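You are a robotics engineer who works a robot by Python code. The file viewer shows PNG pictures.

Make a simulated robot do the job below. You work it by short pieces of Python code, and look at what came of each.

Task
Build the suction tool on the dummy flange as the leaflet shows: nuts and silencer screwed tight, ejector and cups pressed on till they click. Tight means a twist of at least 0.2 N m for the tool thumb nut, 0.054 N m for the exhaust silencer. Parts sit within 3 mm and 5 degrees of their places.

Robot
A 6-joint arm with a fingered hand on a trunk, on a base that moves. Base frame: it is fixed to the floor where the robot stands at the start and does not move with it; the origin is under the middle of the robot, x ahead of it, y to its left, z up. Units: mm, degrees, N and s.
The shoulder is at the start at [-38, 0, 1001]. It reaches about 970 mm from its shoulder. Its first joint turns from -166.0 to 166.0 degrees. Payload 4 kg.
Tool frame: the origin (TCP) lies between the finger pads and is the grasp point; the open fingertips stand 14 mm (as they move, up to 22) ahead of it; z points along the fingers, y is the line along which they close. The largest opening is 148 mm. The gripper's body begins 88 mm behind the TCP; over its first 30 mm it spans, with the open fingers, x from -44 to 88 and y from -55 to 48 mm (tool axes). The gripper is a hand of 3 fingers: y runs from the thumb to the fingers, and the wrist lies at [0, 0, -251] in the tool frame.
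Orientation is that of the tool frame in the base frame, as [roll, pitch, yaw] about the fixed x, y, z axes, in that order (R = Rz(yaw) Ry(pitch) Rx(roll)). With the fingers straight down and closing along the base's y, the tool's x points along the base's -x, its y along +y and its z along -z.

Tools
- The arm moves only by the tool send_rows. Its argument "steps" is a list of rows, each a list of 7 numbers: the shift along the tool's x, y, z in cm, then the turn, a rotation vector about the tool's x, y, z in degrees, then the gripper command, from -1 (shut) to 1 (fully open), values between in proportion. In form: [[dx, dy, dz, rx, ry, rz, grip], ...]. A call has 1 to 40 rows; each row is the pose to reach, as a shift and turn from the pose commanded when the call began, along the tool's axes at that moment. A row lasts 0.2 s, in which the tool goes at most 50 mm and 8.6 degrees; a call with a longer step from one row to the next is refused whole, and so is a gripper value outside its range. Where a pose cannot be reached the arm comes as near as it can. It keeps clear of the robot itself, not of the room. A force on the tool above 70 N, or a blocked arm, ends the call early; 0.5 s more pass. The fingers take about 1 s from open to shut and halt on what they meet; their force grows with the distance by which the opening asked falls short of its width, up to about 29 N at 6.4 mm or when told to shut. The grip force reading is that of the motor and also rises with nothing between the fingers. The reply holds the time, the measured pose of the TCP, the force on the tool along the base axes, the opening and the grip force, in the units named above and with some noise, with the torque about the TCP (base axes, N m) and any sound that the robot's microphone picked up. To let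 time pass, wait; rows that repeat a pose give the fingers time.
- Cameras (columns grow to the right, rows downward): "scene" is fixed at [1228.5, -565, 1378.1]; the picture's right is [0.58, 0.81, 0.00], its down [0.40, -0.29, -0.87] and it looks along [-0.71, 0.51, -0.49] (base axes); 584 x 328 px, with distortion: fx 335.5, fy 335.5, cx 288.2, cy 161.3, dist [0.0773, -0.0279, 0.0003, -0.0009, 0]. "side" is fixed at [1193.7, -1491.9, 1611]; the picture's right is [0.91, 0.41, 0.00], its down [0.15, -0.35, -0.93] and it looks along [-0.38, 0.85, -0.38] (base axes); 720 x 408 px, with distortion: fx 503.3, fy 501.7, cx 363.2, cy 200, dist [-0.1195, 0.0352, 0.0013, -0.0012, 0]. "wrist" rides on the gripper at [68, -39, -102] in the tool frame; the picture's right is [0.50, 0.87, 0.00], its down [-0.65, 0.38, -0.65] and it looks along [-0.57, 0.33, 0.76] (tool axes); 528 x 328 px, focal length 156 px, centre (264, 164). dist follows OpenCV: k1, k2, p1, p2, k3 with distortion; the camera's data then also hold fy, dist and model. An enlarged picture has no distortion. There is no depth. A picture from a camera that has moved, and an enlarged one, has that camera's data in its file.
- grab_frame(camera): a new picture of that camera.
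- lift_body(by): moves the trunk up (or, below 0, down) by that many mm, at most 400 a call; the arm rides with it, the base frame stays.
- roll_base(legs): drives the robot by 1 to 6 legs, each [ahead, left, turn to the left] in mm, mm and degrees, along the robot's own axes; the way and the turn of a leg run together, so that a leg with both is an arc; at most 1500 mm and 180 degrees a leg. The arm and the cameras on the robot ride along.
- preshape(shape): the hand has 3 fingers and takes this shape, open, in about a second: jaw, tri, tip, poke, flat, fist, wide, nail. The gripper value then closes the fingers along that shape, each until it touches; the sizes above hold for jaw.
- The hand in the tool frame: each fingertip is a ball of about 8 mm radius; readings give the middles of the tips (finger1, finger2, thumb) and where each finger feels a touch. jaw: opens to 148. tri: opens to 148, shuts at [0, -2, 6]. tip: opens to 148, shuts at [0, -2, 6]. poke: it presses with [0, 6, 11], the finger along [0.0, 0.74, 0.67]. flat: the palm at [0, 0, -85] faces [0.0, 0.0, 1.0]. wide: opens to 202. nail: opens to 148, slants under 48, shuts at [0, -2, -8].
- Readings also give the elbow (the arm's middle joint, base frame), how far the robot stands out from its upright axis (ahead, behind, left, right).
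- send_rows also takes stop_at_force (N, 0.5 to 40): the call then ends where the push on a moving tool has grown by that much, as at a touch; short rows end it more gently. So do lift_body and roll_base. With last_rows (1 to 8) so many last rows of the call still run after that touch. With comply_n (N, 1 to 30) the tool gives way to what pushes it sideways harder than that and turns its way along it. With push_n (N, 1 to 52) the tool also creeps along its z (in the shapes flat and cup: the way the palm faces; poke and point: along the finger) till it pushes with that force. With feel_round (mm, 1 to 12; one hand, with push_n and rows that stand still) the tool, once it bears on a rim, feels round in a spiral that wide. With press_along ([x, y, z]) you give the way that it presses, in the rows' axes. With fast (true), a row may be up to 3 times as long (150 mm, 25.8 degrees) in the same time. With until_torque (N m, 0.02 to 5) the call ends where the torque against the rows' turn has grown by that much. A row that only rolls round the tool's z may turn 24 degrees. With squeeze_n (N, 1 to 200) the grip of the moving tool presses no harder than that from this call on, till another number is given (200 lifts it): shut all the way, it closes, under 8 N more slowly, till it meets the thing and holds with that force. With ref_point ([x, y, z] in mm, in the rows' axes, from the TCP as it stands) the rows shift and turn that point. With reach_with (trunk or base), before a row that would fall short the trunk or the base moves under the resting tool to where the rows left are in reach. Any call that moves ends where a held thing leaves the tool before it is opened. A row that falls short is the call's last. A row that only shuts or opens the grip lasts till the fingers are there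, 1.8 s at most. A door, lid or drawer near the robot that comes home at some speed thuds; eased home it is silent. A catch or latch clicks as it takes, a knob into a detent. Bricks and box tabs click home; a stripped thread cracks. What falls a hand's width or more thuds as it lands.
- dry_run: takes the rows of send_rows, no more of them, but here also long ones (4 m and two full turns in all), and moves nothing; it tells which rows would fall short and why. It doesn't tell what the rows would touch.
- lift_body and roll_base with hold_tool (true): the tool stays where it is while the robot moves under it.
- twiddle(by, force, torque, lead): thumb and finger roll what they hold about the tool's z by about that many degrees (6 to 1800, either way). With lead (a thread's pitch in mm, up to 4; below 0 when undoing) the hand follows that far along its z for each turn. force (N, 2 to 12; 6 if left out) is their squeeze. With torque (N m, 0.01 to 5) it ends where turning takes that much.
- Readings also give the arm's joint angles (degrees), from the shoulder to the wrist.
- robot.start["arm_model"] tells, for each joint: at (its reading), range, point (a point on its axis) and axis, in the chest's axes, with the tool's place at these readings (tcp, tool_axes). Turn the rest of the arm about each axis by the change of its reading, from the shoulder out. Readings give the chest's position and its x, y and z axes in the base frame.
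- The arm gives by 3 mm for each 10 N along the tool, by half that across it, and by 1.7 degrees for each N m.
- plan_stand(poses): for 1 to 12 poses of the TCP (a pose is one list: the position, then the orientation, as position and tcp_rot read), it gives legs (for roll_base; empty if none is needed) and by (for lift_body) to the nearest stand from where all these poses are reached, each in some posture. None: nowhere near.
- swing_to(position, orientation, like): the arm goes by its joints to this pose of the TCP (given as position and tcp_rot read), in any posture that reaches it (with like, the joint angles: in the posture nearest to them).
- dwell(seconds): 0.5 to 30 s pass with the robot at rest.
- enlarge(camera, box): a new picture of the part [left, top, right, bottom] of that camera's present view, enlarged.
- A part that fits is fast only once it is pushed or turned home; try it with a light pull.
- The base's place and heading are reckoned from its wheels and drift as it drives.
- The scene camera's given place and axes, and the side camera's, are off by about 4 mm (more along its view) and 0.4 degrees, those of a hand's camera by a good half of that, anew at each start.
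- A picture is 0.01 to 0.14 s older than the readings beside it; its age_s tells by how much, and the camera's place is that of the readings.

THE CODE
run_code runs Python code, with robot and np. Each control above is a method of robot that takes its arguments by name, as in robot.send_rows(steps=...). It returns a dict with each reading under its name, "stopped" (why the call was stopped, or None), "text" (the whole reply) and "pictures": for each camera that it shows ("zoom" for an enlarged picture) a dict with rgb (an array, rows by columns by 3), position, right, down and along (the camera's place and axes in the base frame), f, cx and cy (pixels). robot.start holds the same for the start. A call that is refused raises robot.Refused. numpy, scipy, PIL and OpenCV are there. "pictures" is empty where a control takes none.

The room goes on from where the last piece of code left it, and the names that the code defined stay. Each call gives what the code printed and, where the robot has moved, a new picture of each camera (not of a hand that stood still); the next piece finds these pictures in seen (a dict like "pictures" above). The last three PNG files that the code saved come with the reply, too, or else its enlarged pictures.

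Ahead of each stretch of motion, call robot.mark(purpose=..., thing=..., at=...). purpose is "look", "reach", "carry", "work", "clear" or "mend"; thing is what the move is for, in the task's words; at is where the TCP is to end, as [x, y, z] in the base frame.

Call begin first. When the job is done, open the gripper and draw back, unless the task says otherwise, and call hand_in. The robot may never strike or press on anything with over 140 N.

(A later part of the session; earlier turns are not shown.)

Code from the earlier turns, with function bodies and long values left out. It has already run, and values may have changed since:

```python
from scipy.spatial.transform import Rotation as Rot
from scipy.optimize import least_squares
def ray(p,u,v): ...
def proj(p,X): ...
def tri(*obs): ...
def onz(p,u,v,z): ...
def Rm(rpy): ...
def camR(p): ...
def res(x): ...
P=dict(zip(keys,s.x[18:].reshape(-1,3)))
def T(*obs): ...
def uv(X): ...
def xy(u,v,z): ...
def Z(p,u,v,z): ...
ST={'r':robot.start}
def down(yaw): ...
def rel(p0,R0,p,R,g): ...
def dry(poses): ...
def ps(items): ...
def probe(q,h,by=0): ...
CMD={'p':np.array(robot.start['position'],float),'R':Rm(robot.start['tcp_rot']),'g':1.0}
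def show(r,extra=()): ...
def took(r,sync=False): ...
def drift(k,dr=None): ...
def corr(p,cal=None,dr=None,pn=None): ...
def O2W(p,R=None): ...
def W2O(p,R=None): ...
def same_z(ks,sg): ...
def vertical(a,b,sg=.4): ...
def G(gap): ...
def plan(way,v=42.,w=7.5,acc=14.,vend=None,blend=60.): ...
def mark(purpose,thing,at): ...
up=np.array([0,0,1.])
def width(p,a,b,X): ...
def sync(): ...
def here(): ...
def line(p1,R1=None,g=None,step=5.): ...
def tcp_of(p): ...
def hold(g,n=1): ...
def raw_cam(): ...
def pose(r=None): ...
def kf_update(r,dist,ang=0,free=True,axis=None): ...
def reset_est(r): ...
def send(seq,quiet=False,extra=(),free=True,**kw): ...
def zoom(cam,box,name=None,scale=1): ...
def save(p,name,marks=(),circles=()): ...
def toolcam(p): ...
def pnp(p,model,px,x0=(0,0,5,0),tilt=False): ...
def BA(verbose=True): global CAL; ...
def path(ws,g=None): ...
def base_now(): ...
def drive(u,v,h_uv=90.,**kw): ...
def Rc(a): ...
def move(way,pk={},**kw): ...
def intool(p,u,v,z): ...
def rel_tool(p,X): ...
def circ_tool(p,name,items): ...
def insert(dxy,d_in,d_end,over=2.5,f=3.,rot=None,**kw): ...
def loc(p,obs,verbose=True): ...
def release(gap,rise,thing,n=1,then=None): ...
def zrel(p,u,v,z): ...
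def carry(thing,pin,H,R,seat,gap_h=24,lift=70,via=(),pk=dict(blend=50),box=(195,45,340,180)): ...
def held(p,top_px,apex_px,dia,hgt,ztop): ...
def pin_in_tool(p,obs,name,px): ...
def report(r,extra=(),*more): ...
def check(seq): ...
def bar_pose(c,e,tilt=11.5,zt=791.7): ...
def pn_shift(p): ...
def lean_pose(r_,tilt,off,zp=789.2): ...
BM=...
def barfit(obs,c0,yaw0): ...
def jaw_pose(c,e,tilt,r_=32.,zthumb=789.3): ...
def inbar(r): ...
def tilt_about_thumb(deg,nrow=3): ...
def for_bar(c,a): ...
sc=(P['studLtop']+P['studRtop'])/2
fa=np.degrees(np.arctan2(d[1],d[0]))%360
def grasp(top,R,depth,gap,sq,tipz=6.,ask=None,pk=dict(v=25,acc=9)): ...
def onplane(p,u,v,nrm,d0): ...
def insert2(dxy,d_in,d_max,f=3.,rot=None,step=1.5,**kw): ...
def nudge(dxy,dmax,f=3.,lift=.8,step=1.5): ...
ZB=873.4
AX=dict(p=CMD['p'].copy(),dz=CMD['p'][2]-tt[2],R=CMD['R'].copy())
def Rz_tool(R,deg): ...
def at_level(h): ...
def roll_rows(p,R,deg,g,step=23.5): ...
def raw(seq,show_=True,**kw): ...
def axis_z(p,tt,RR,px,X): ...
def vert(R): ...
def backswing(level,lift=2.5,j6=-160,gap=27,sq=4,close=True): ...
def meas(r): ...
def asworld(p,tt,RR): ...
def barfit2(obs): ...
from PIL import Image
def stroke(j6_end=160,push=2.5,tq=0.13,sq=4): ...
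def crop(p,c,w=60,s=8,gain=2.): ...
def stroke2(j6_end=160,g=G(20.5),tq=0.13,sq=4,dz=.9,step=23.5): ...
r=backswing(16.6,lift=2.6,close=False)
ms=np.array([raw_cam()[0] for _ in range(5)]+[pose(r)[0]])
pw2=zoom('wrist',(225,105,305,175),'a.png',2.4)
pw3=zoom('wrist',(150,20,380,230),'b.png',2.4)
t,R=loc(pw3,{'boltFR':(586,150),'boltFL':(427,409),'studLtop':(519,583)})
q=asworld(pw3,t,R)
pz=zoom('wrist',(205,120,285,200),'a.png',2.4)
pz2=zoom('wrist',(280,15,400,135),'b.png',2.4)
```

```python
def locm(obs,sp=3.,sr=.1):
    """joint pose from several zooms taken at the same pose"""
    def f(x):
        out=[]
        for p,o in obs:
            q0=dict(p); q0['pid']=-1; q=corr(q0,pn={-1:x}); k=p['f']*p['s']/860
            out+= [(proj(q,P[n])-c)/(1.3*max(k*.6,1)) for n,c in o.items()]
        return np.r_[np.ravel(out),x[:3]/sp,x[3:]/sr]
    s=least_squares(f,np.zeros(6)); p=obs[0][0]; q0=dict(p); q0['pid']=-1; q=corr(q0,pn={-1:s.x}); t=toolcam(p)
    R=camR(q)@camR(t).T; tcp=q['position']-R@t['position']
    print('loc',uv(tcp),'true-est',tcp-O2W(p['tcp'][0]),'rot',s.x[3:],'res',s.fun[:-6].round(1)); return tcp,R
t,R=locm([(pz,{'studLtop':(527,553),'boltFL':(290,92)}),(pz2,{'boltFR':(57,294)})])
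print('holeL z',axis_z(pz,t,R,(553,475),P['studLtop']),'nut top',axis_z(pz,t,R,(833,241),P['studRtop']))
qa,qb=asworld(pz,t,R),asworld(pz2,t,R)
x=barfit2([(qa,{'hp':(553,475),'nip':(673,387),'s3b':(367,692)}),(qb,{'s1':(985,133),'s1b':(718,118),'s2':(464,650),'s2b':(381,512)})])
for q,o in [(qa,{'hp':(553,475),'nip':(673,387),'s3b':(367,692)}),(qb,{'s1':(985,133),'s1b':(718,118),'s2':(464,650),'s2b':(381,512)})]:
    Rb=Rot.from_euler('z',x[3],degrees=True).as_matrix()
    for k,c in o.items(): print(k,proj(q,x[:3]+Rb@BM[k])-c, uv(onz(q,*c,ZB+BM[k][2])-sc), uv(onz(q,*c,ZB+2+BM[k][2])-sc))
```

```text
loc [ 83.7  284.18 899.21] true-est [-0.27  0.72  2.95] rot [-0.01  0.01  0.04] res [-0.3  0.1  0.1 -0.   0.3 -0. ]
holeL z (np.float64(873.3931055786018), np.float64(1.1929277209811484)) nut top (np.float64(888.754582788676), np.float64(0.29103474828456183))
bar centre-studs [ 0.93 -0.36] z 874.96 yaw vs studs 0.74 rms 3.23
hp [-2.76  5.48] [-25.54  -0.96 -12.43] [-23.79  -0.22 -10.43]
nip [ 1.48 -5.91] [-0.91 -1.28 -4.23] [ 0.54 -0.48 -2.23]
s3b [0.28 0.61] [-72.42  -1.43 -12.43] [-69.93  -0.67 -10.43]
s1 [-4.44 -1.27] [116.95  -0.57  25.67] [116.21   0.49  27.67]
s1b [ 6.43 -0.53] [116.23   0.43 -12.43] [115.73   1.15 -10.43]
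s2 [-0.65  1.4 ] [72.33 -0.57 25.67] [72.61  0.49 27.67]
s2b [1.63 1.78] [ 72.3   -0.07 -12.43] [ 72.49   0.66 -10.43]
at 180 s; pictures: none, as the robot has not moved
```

```python
AX['dz']=0.; CMD['p']=np.r_[AX['p'][:2],899.1]
AX['p']=AX['p']+W2O(xy(-0.35,0.35,0))-W2O(xy(0,0,0))
def stroke2(level,j6_end=160,g=G(20.5),tq=0.13,sq=4,dz=0.,step=23.5,g0=None):
    p,R=at_level(level),vert(CMD['R']); deg=j6_end-ST['r']['joint angles'][6]
    rows=roll_rows(p,R,deg,g,step); n=len(rows)
    seq=([(p,R,CMD['g'])] if np.linalg.norm(p-CMD['p'])>.5 else [])+[(p,R,g)]+[(q-up*dz*(i+1)/n,R_,g_) for i,(q,R_,g_) in enumerate(rows)]
    r=raw(seq,until_torque=tq,squeeze_n=sq)
    m,Rm_=meas(r); print('   meas-AX',m-AX['p'],'level',round(m[2]-6-ZB,2),r['fingertips'])
    if r['stopped']: CMD['p']=np.r_[CMD['p'][:2],m[2]]
    return r
r=stroke2(17.2)
pw2=zoom('wrist',(225,105,305,175),'a.png',2.4)
Image.fromarray(crop(pw2,(640,450),120,6,2.5)).save('c.png')
```

```text
t=184.0 z=899.1 j6=160.1 F=[0.5, -1.1, 4.7] M=[-0.04, 0.01, 0.0] gap=21.3 ff=3.8  {'touch': [[9.5, 4.6, 9.9], [-10.3, 7.5, 10.0], [-0.1, -11.1, 9.3]]}
   meas-AX [0.73 0.75 5.33] level 18.91 [[12.1, 7.3, 4.3], [-12.9, 9.0, 3.6], [0.2, -15.0, 4.7]]
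at 184 s; pictures: scene, wrist, side, a.png, c.png
```

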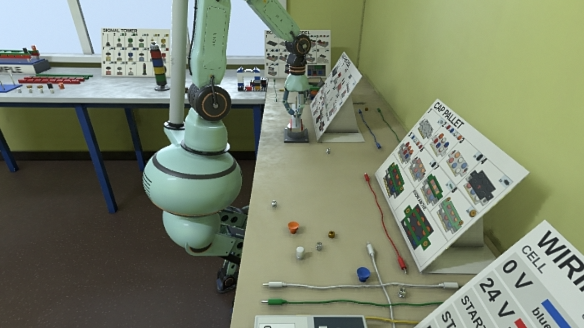

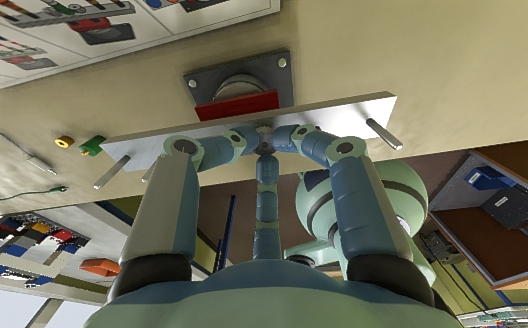

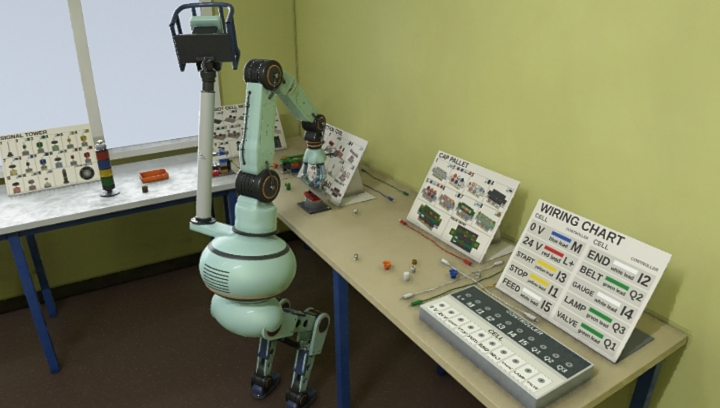

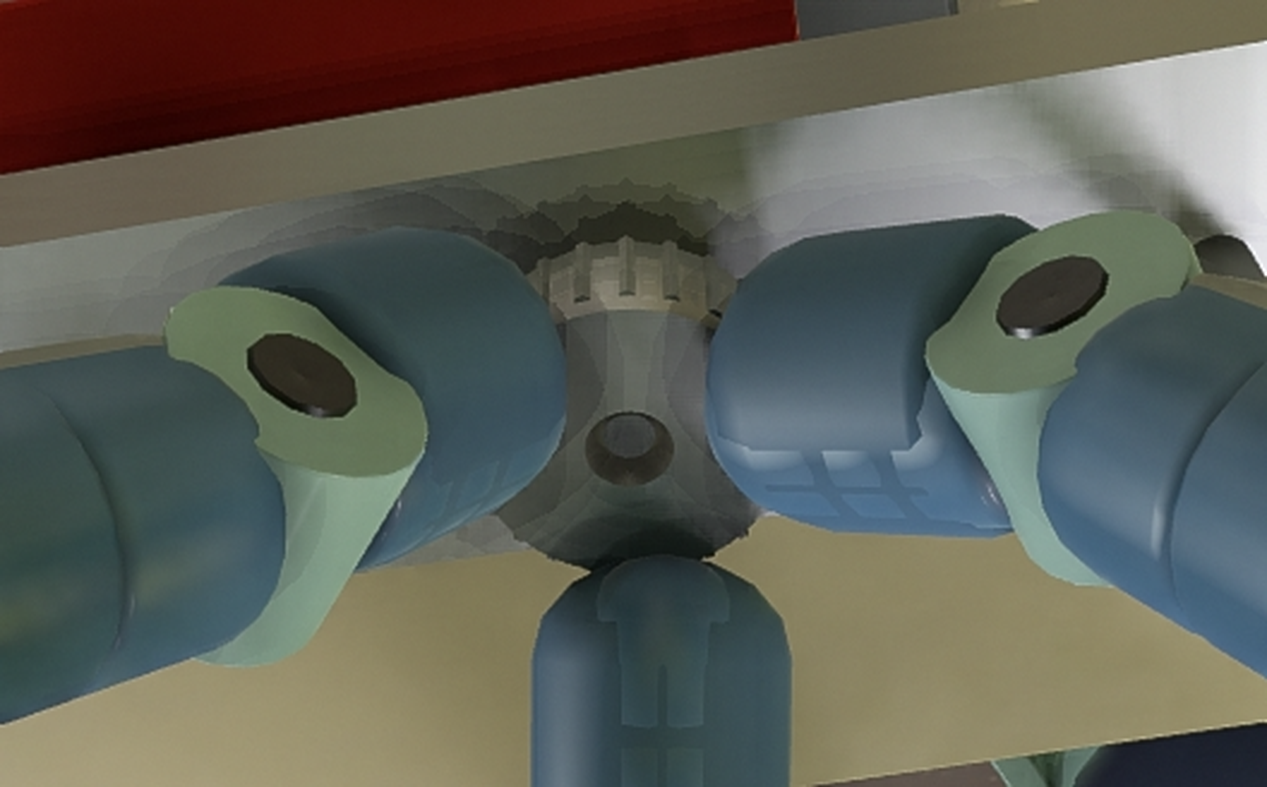

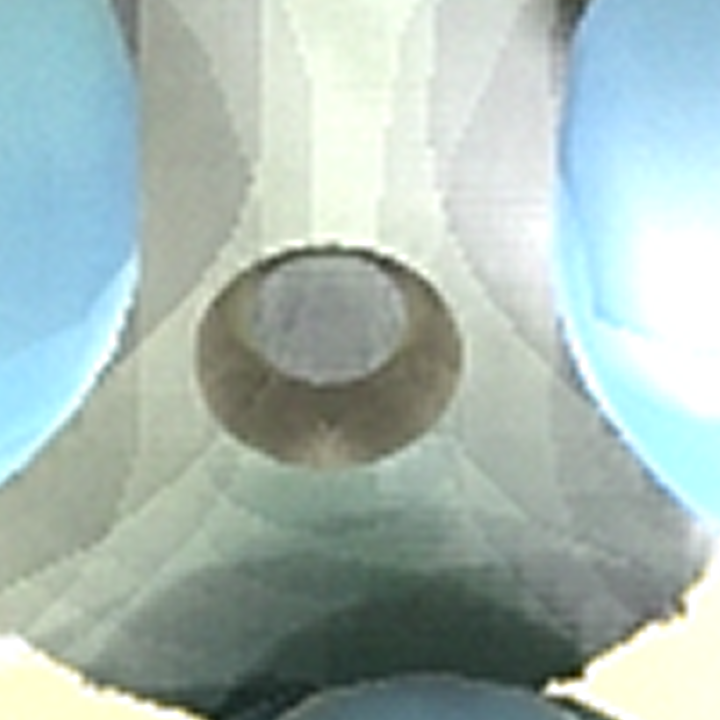

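```python
pw3=zoom('wrist',(130,20,410,210),'b.png',2.4)
```

```text
at 184 s; pictures: b.png
```

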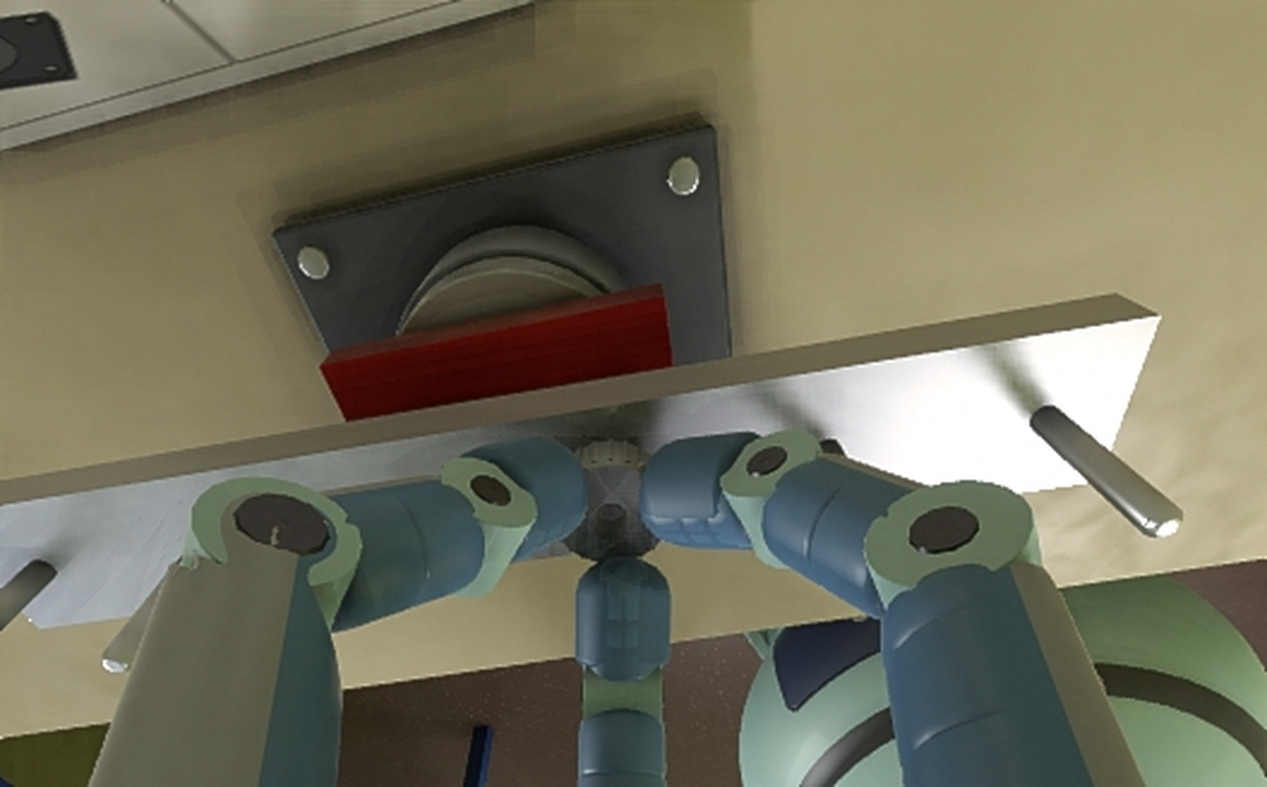

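```python
t,R=locm([(pw3,{'boltFL':(313,263),'boltFR':(684,176)})])
q=asworld(pw3,t,R)
def barfit3(obs):
    def f(x):
        Rb=Rot.from_euler('z',x[2],degrees=True).as_matrix()
        return np.concatenate([(proj(q,np.r_[x[:2],x[3]]+Rb@BM[k])-c) for q,o in obs for k,c in o.items()]+[[(x[3]-ZB)*6]])
    s=least_squares(f,np.r_[sc[:2],145.1,ZB]); x=s.x; Rb=Rot.from_euler('z',x[2],degrees=True).as_matrix()
    print('bar centre-studs',uv(np.r_[x[:2],0]-sc)[:2],'z',x[3].round(2),'yaw',(x[2]+34.6-fa).round(2),'rms',np.sqrt(np.mean(s.fun**2)).round(2),'ends v',[round(uv(np.r_[x[:2],0]+Rb@BM[k]-sc)[1],1) for k in('s4','s1')])
    return x
x=barfit3([(q,{'s1':(1165,527),'s1b':(1045,417),'s3':(115,665),'s4b':(42,570),'cmR':(1158,318)})])
x=barfit3([(q,{'s1':(1165,527),'s1b':(1045,417),'s3':(115,665),'s4b':(42,570),'cmL':(1158,318)})])
```

```text
loc [ 83.93 283.83 897.74] true-est [-0.19 -0.19  1.14] rot [-0.01  0.09 -0.14] res [ 0.6  2.8 -0.6 -2.5]
bar centre-studs [0.36 0.04] z 874.07 yaw -2.6 rms 2.1 ends v [np.float64(5.9), np.float64(-5.8)]
bar centre-studs [-0.32  3.81] z 874.28 yaw 0.96 rms 44.38 ends v [np.float64(2.5), np.float64(5.2)]
at 184 s; pictures: none, as the robot has not moved
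```

```python
t,R=locm([(pw3,{'boltFL':(313,263),'boltFR':(684,176)})],sr=np.array([.1,.1,1.]))
q=asworld(pw3,t,R)
x=barfit3([(q,{'s1':(1165,527),'s1b':(1045,417),'s3':(115,665),'s4b':(42,570),'cmR':(1158,318)})])
print(Rot.from_matrix(CMD['R']).as_euler('xyz',degrees=True),Rot.from_matrix(meas(ST['r'])[1]).as_euler('xyz',degrees=True), ST['r']['tcp_rot'])
print(uv(P['boltFR']-P['boltFL']),uv(P['studRtop']-P['studLtop']),uv(P['boltNR']-P['boltNL']))
```

```text
loc [ 85.65 283.75 897.01] true-est [ 1.19 -1.23  0.41] rot [-0.    0.02 -1.12] res [ 0.   0.3  0.  -0.3]
bar centre-studs [ 0.87 -0.27] z 873.83 yaw -1.48 rms 2.69 ends v [np.float64(3.3), np.float64(-3.8)]
[180.     0.    12.94] [179.85  -0.11  12.95] [179.8, 0.0, 12.9]
[110.13  -0.66   0.09] [52.02 -0.26  0.02] [110.13  -0.54   0.12]
at 184 s; pictures: none, as the robot has not moved
```

```python
def topspin(top_level,push=6.,tq=.08,j6b=-160,j6e=160,g=G(5),back=True,lift=3.):
    R=vert(CMD['R']); hi=at_level(top_level+8.3+lift); lo=at_level(top_level+8.3-.45*push)
    if back:
        seq=[(hi,R,CMD['g'])]+roll_rows(hi,R,j6b-ST['r']['joint angles'][6],g); R=seq[-1][1]
        seq+=[((hi+lo)/2,R,g),(lo,R,g)]
        r=raw(seq,squeeze_n=10); print(r['fingertips'])
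    seq=roll_rows(CMD['p'].copy(),R,j6e-ST['r']['joint angles'][6],g)
    r=raw(seq,until_torque=tq,push_n=push)
    m,Rm_=meas(r); print('   meas-AX',m-AX['p'],'level',round(m[2]-6-ZB,2),r['fingertips'])
    CMD['p']=np.r_[CMD['p'][:2],m[2]-(0 if r['stopped'] else .3*r['ft_force'][2])]
    return r
AX['p']=AX['p']+W2O(xy(-0.5,0.2,0))-W2O(xy(0,0,0))
r=topspin(14.3)
pw2=zoom('wrist',(225,105,305,175),'a.png',2.4)
pw3=zoom('wrist',(130,20,410,210),'b.png',2.4)
```

```text
t=184.9 z=904.4 j6=156.7 F=[0.1, -0.6, 0.2] M=[0.0, -0.03, -0.02] gap=15.4 ff=10.0 stopped in row 3: the held thing left the tool; the commanded pose is now the measured one {}
[[6.1, 3.0, 1.6], [-7.1, 2.6, 1.7], [0.5, -9.0, 3.2]]
Traceback (most recent call last):
  File "code103", line 13, in <module>
    r=topspin(14.3)
  File "code103", line 8, in topspin
    r=raw(seq,until_torque=tq,push_n=push)
  File "code82", line 3, in raw
    r=robot.send_rows(steps=[[float(x) for x in rel(CMD['p'],CMD['R'],*q)] for q in seq],**kw); took(r)
Refused: row 1 steps farther than a row can; nothing moved
at 185 s; pictures: scene, wrist, side
```

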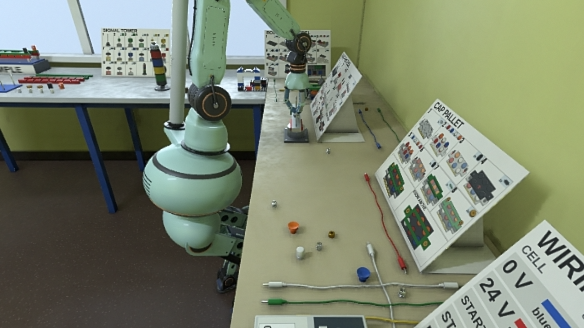

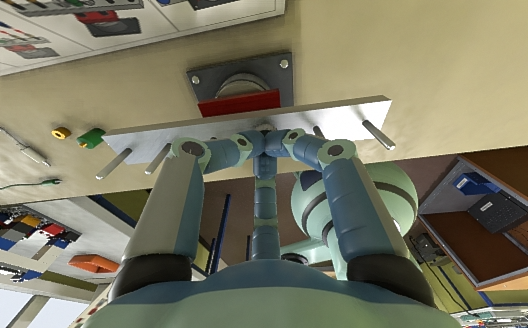

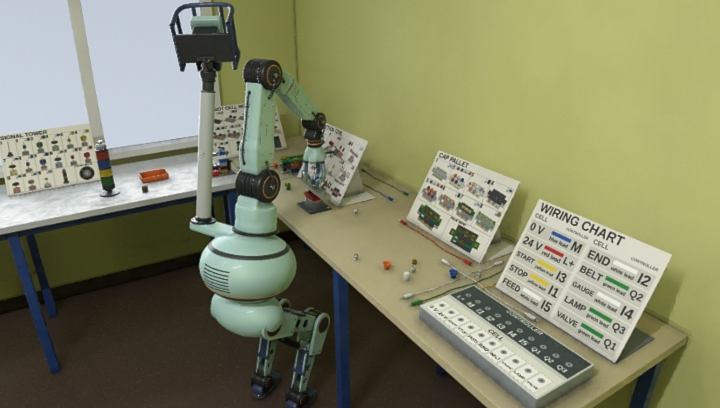

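```python
m,Rm_=meas(ST['r']); print(m-AX['p'], Rot.from_matrix(Rm_).as_euler('xyz',degrees=True), Rot.from_matrix(CMD['R']).as_euler('xyz',degrees=True))
print(ST['r']['text'])
pw2=zoom('wrist',(215,95,315,185),'a.png',2.4)
```

```text
[ 0.69  2.54 11.02] [179.79  -0.02  16.55] [180.     0.    16.53]
time_s: 184.9
position: [226.0, 192.9, 904.4]
tcp_rot: [179.8, 0.1, 16.5]
ft_force: [0.1, -0.6, 0.2]
moment: [0.0, -0.03, -0.02]
finger_gap: 15.4
finger_force: 10.0
shape: tip
fingertips: [[6.1, 3.0, 1.6], [-7.1, 2.6, 1.7], [0.5, -9.0, 3.2]]
joint angles: [1.0, -6.9, 0.0, 130.2, 0.2, 45.5, 156.7]
elbow: [190.8, -78.5, 1371.5]
joints allow a turn about the tool's z of: [10.0, -330.0]
trunk travel left (down, up): [-150.0, 167.0]
robot x, y, heading: [193.0, -105.4, 84.7]
stands out: [389.0, 316.0, 392.0, 260.0]
chest position: [183.2, -171.6, 1006.5]
chest axes: [[0.0963, 0.9759, -0.196], [-0.9952, 0.0982, 0.0], [0.0193, 0.1951, 0.9806]]
stops so far: 1
stopped in row 3: the held thing left the tool; the commanded pose is now the measured one
at 185 s; pictures: a.png
```

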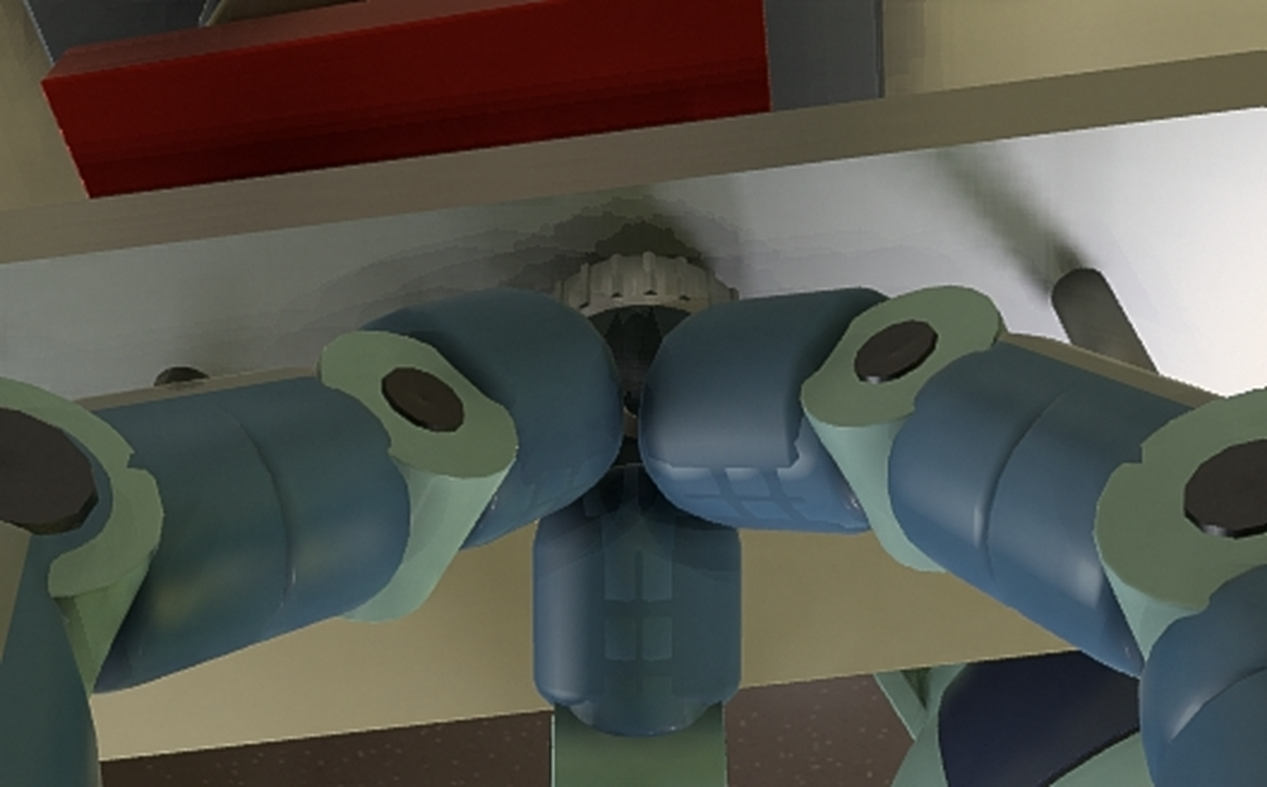

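```python
print(uv(O2W(AX['p'])),uv(O2W(m)))
AX['p']=W2O(xy(83.4,285.5,890)); CMD['p']=m.copy(); CMD['g']=G(15)
def topspin(top_level,push=6.,tq=.08,j6b=-160,j6e=160,g=G(5),back=True,lift=3.,reopen=True):
    R=vert(CMD['R']); hi=at_level(top_level+8.3+lift); lo=at_level(top_level+8.3-.45*push)
    if back:
        rr=roll_rows(hi,R,j6b-ST['r']['joint angles'][6],g)
        if reopen: rr=[(p_,R_,G(24) if i<2 else g) for i,(p_,R_,_) in enumerate(rr)]
        seq=[(hi,R,G(24) if reopen else g)]+rr; R=seq[-1][1]
        seq+=[((hi+lo)/2,R,g),(lo,R,g)]
        r=raw(seq,squeeze_n=10); print(r['fingertips'])
        if r['stopped']: CMD['p']=meas(r)[0]; return r
    seq=roll_rows(CMD['p'].copy(),CMD['R'],j6e-ST['r']['joint angles'][6],g)
    r=raw(seq,until_torque=tq,push_n=push)
    m,Rm_=meas(r); print('   meas-AX',m-AX['p'],'level',round(m[2]-6-ZB,2),r['fingertips'])
    CMD['p']=m if r['stopped'] else np.r_[CMD['p'][:2],m[2]-.3*r['ft_force'][2]]
    return r
r=topspin(14.3)
pw2=zoom('wrist',(225,105,305,175),'a.png',2.4)
pw3=zoom('wrist',(130,20,410,210),'b.png',2.4)
```

```text
[ 83.48 284.29 892.98] [ 82.62 286.77 904.  ]
t=189.5 z=902.2 j6=-160.6 F=[-1.4, -0.8, 6.7] M=[-0.05, 0.02, -0.02] gap=5.3 ff=0.0  {'touch': [[7.1, 3.2, 14.8], [-8.4, 3.8, 15.3], [-2.0, -12.1, 15.6]]}
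[[9.4, 5.7, 5.7], [-9.0, 5.0, 6.1], [0.5, -11.2, 6.3]]
t=192.9 z=902.4 j6=159.9 F=[0.7, 0.1, 4.3] M=[-0.05, -0.03, 0.03] gap=6.1 ff=0.0  {'touch': [[8.3, 5.3, 15.3], [-7.0, 5.6, 14.7], None]}
   meas-AX [ 1.89 -0.03 11.85] level 22.45 [[9.8, 5.0, 6.6], [-10.2, 5.5, 7.1], [0.5, -11.2, 6.3]]
at 193 s; pictures: scene, wrist, side, a.png, b.png
```

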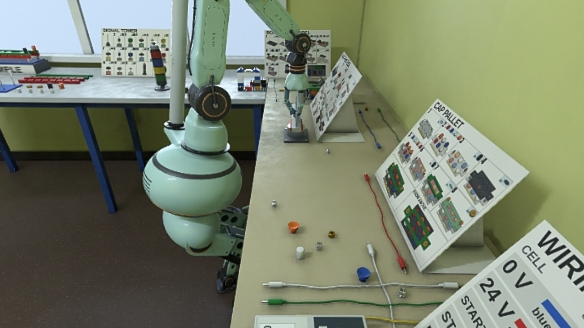

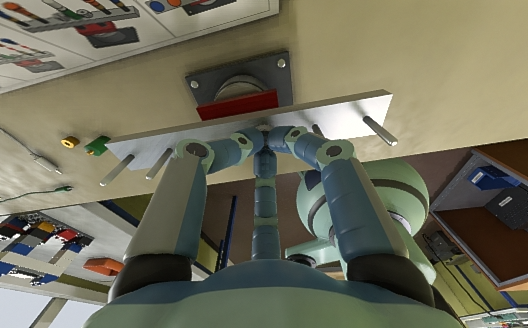

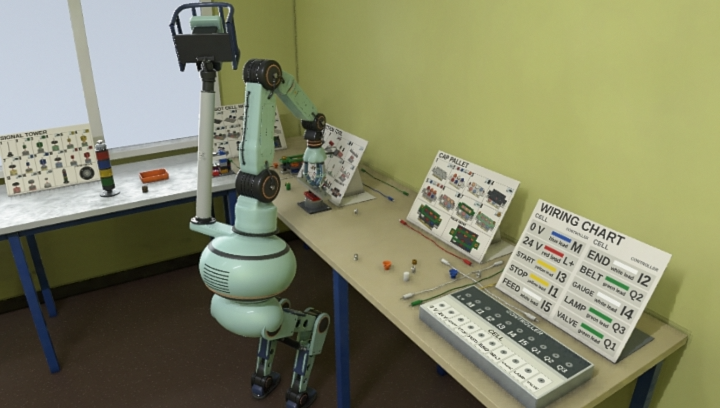

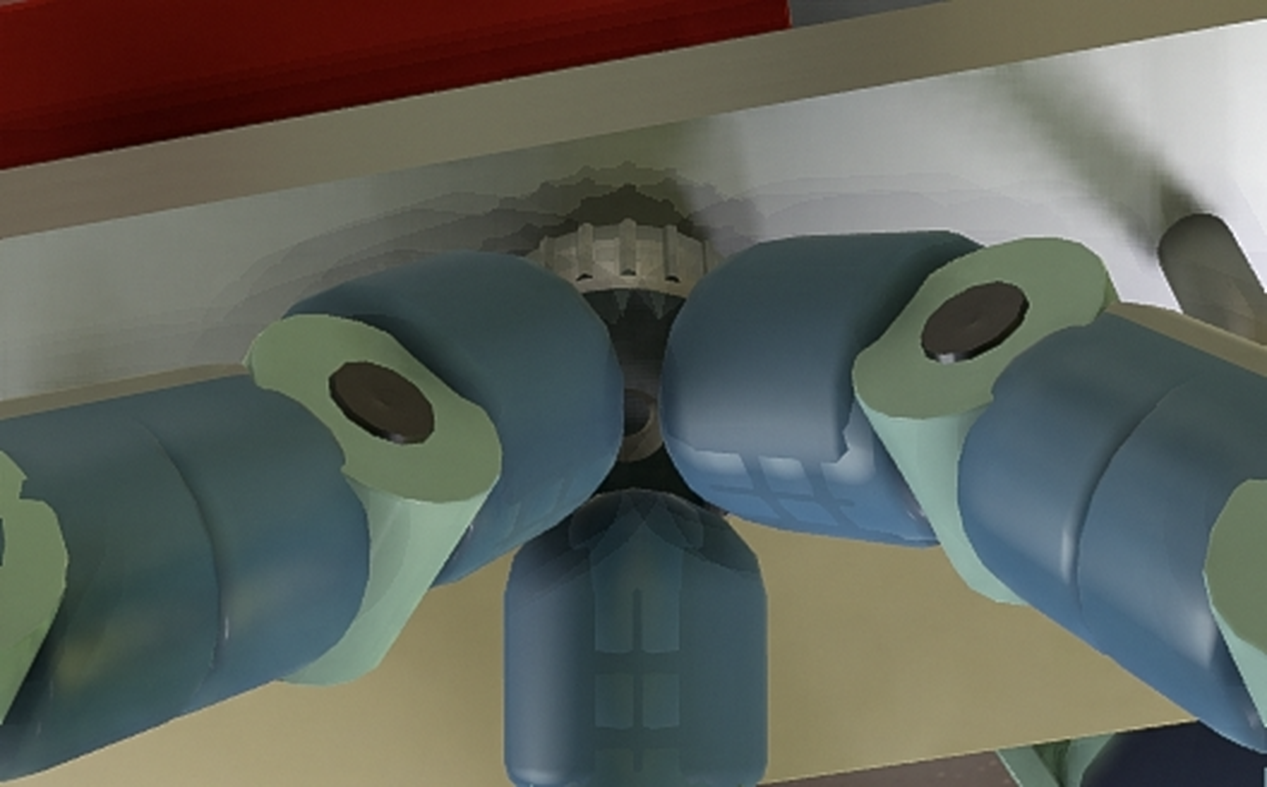

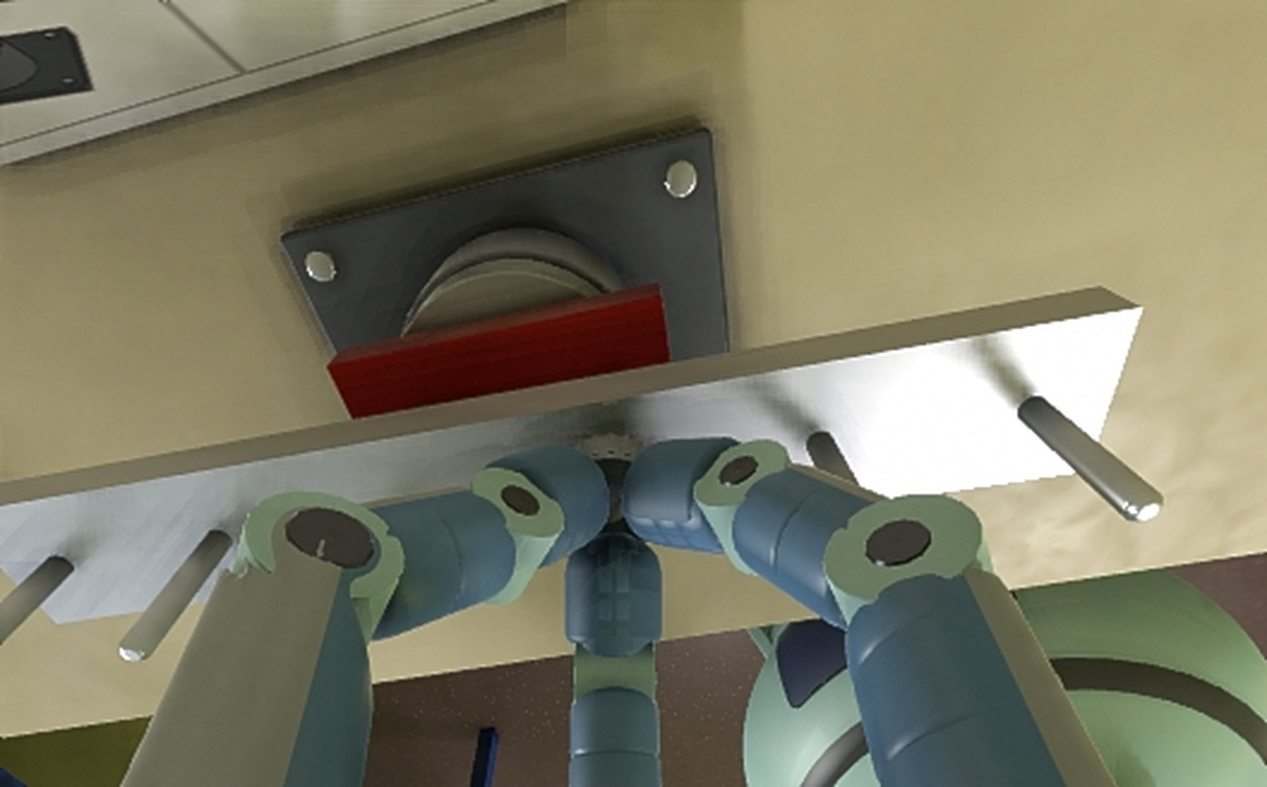

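```python
for sr in (.1,np.array([.1,.1,1.])):
    t,R=locm([(pw3,{'boltFL':(320,266),'boltFR':(681,179)})],sr=sr)
    q=asworld(pw3,t,R)
    x=barfit3([(q,{'s1':(1148,511),'s1b':(1032,407),'s3':(131,654),'s3b':(218,541),'s4b':(59,567),'s2b':(820,443),'cmR':(1142,308)})])
print(uv(O2W(meas(ST['r'])[0])))
```

```text
loc [ 84.27 285.29 902.51] true-est [ 0.6  -0.67  1.95] rot [-0.01  0.08 -0.13] res [ 0.5  2.7 -0.4 -2.4]
bar centre-studs [0.4  0.74] z 874.46 yaw -2.32 rms 2.3 ends v [np.float64(6.0), np.float64(-4.5)]
loc [ 85.96 285.19 901.8 ] true-est [ 1.94 -1.71  1.24] rot [-0.    0.02 -1.08] res [-0.   0.4  0.1 -0.3]
bar centre-studs [1.05 0.45] z 874.2 yaw -1.27 rms 2.62 ends v [np.float64(3.6), np.float64(-2.7)]
[ 84.98 286.54 901.85]
at 193 s; pictures: none, as the robot has not moved
```

```python
def cam_a(R=None):
    R=CMD['R'] if R is None else R; Rw=O2W(np.zeros(3),R)[1]
    return (np.degrees(np.arctan2(Rw[1,0],Rw[0,0]))+64.6)%360
print(cam_a())
m=meas(ST['r'])[0]; print(uv(O2W(m)),uv(O2W(CMD['p'])))
AX['p']=AX['p']+W2O(xy(-1.2,-0.6,0))-W2O(xy(0,0,0))
a0=cam_a(); R=vert(CMD['R']); hi=at_level(25)
a1=-17.5+180-0.3   # finger2 (a+180) ends 17.5 deg short of the stem
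rr=roll_rows(hi,R,-(a1-a0),G(5),step=20); print(len(rr))
gs=np.interp(range(len(rr)),[0,1,len(rr)-2],[G(12),G(22),G(66)])
seq=[(hi,R,G(8))]+[(p_,R_,g_) for (p_,R_,_),g_ in zip(rr,gs)]
# come down while the last degrees are turned
Re=seq[-1][1]; seq[-1]=(at_level(21),Rz_tool(Re,3),G(66)); seq+=[(at_level(16),Rz_tool(Re,1),G(66)),(at_level(14),Re,G(66)),(at_level(14),Re,G(66))]
mark('work','bar',O2W(at_level(14)))
r=raw(seq); print(cam_a(),r['fingertips'])
pw3=zoom('wrist',(130,20,410,210),'b.png',2.4)
```

```text
76.92900977586686
[ 84.98 286.54 901.85] [ 83.4  285.5  900.56]
6
t=195.1 z=894.6 j6=75.6 F=[0.5, 0.1, -0.4] M=[-0.03, -0.02, 0.01] gap=66.3 ff=0.1  {}
162.2 [[35.5, 20.6, 6.4], [-34.7, 20.1, 6.0], [0.2, -40.9, 6.0]]
at 195 s; pictures: scene, wrist, side, b.png
```

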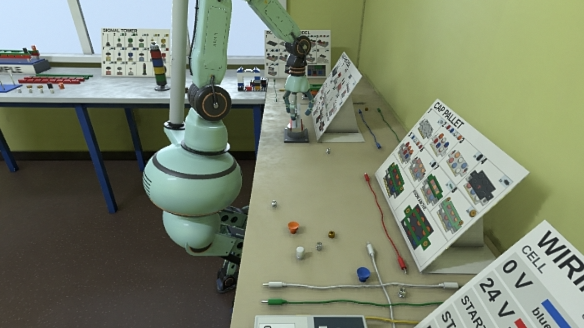

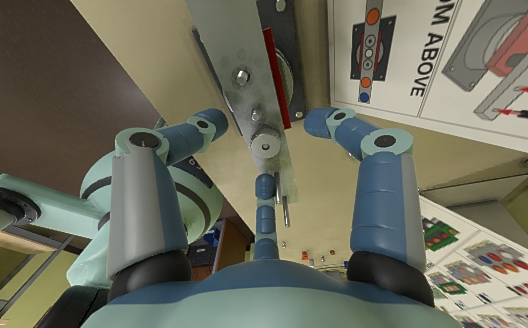

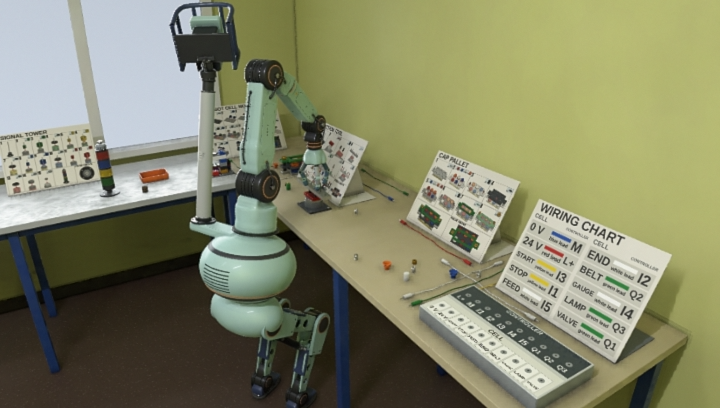

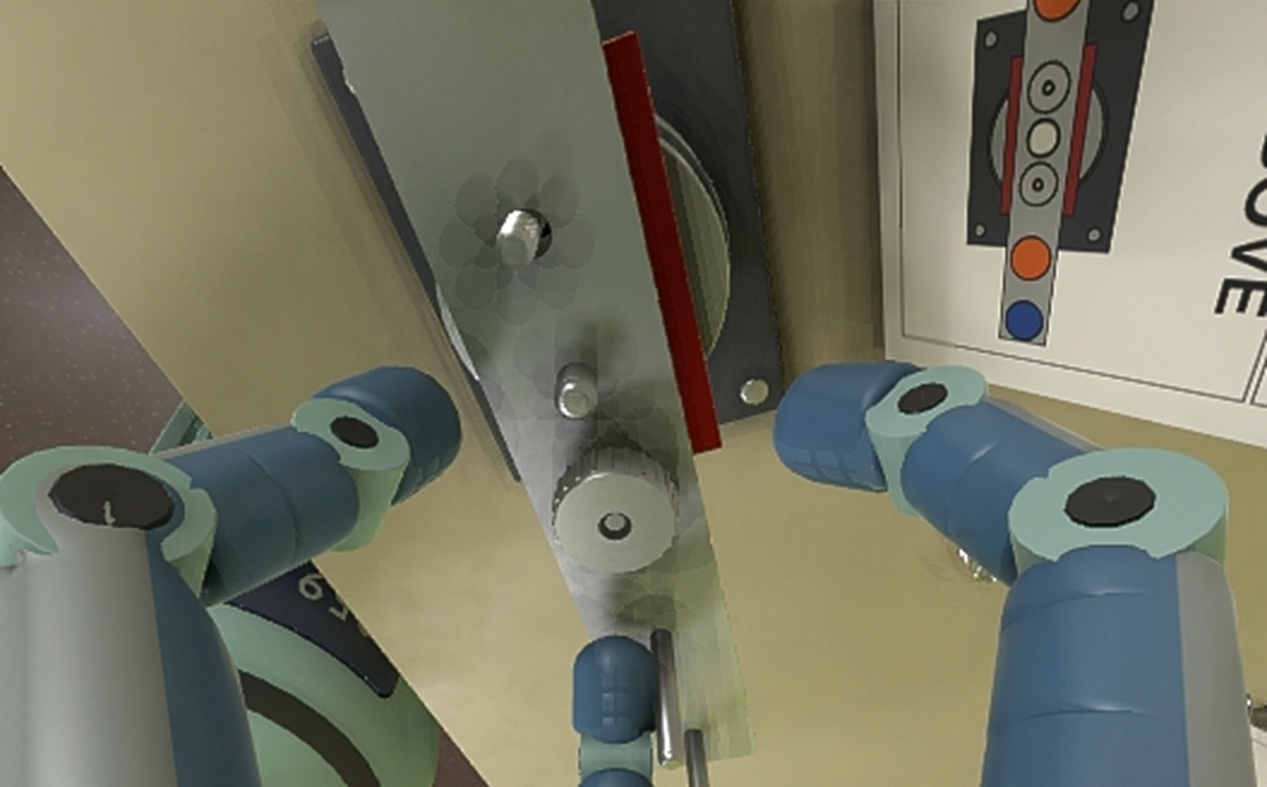

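```python
pa=zoom('wrist',(235,160,305,235),'a.png',2.4)
pb=zoom('wrist',(215,50,285,160),'b.png',2.4)
pc=zoom('wrist',(170,0,340,130),'c.png',2.4)
```

```text
at 195 s; pictures: a.png, b.png, c.png
```

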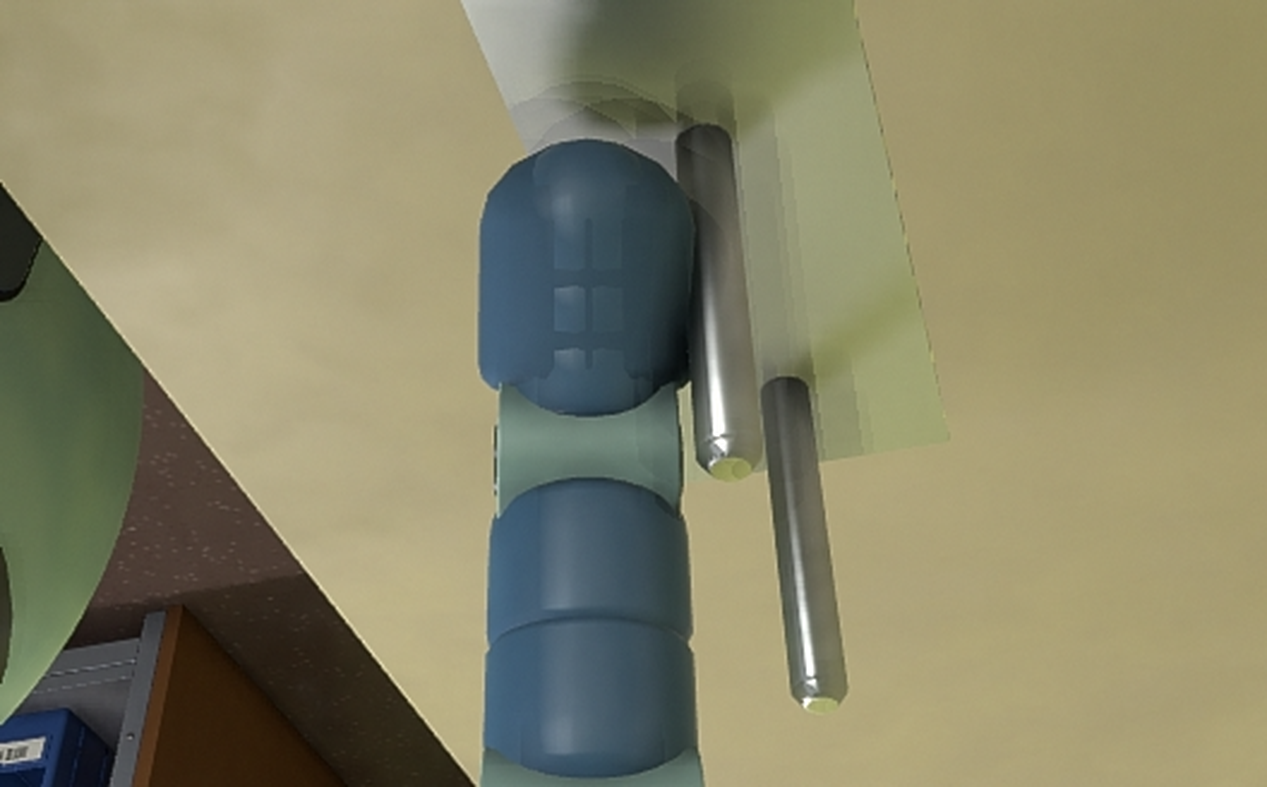

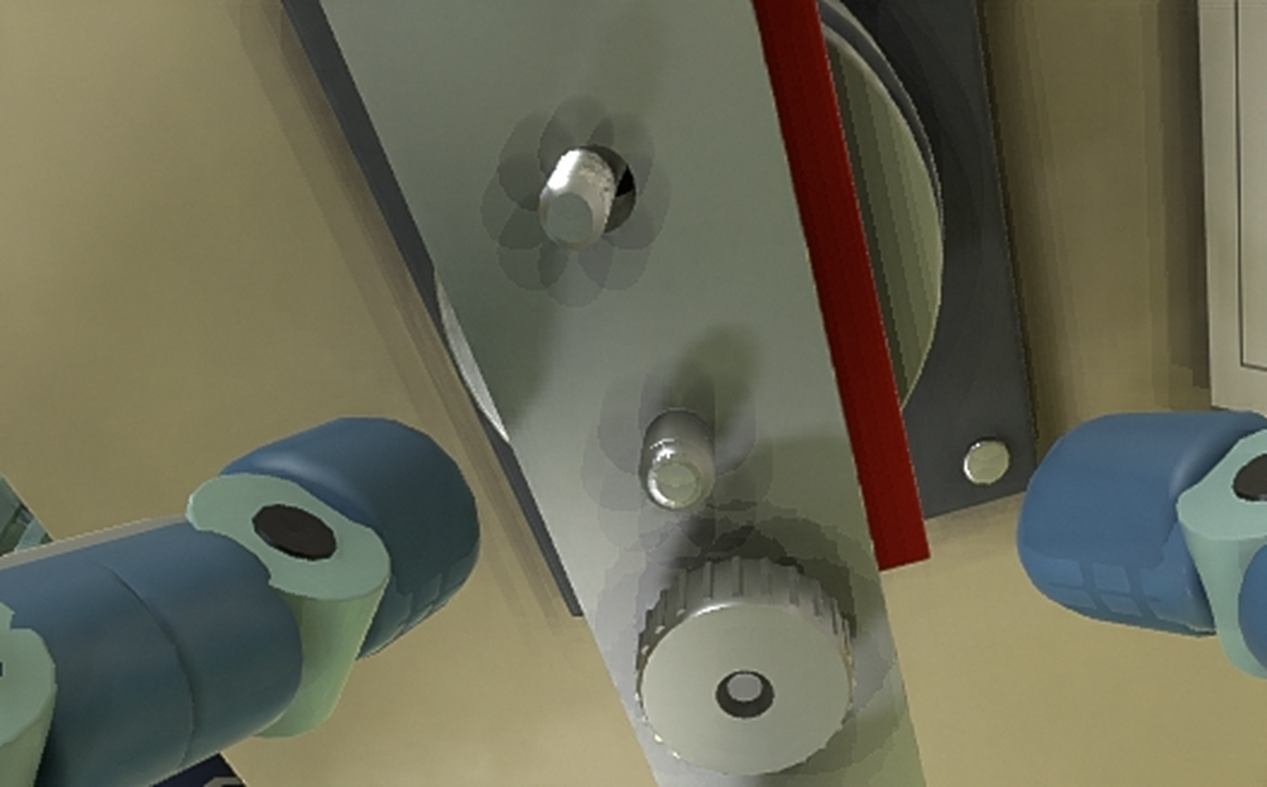

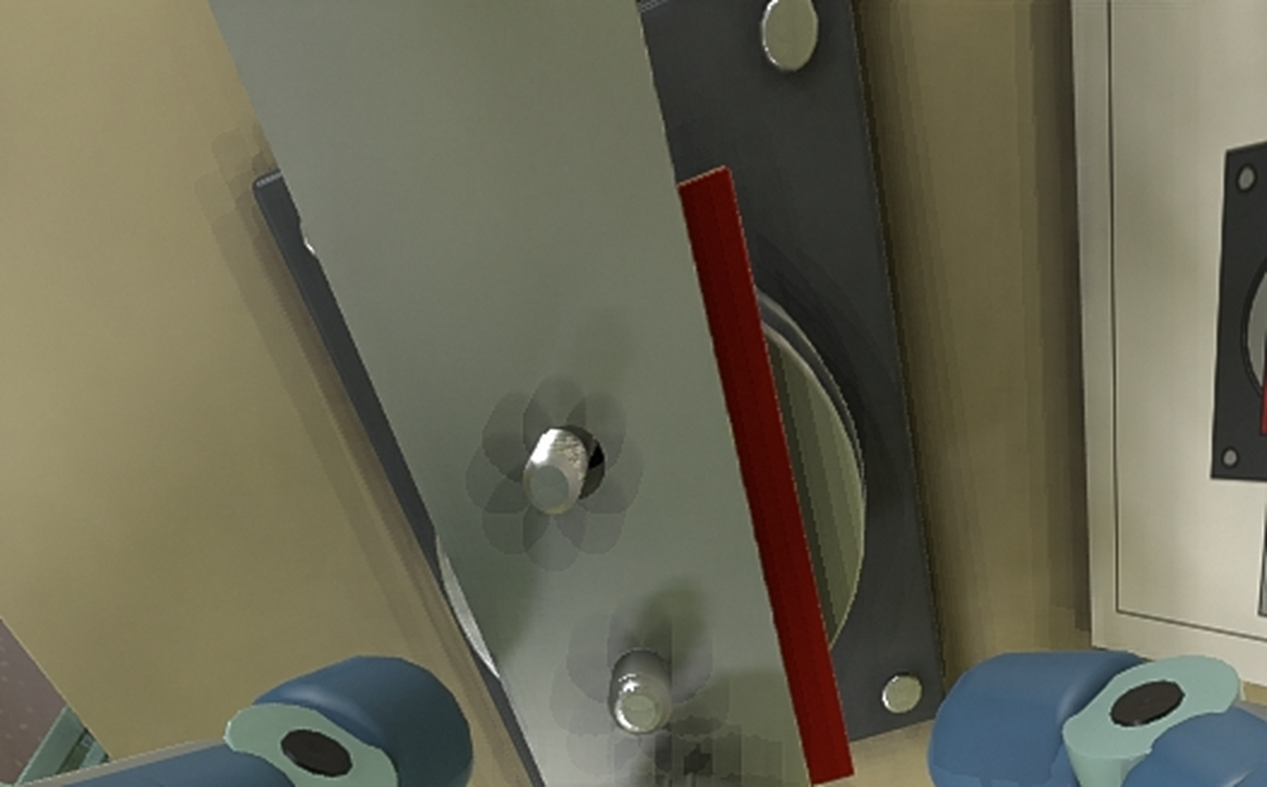

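```python
t,R=locm([(pc,{'boltFL':(790,32),'boltFR':(901,693)}),(pb,{'studLtop':(570,214),'studRtop':(744,686)})],sr=np.array([.1,.1,.6]))
x=barfit3([(asworld(pa,t,R),{'s2':(730,469),'s2b':(705,142),'s1':(821,704),'s1b':(785,388),'cmR':(949,439)}),(asworld(pb,t,R),{'hp':(594,190),'nip':(673,482)})])
print(uv(O2W(meas(ST['r'])[0])))
```

```text
loc [ 83.65 284.56 893.7 ] true-est [ 1.  -1.1  0.3] rot [-0.2  -0.03 -0.26] res [-0.9  0.2  0.2  2.4  0.  -0.8  0.6 -0.4]
bar centre-studs [ 1.14 -0.08] z 873.92 yaw -1.28 rms 3.84 ends v [np.float64(3.1), np.float64(-3.2)]
[ 82.99 285.78 894.27]
at 195 s; pictures: none, as the robot has not moved
```

```python
p,R=CMD['p'].copy(),CMD['R'].copy()
r=raw([(p,Rz_tool(R,-.8),G(66)),(p,Rz_tool(R,-1.7),G(66)),(p,Rz_tool(R,-1.7),G(66))]); print(r.get('touch'))
pa=zoom('wrist',(235,160,305,235),'a.png',2.4)
pb=zoom('wrist',(215,50,285,160),'b.png',2.4)
pc=zoom('wrist',(170,0,340,130),'c.png',2.4)
```

```text
t=195.8 z=894.6 j6=73.6 F=[0.1, 0.0, 0.2] M=[-0.02, 0.03, -0.01] gap=66.3 ff=0.0  {}
None
at 196 s; pictures: scene, wrist, side, a.png, b.png, c.png
```

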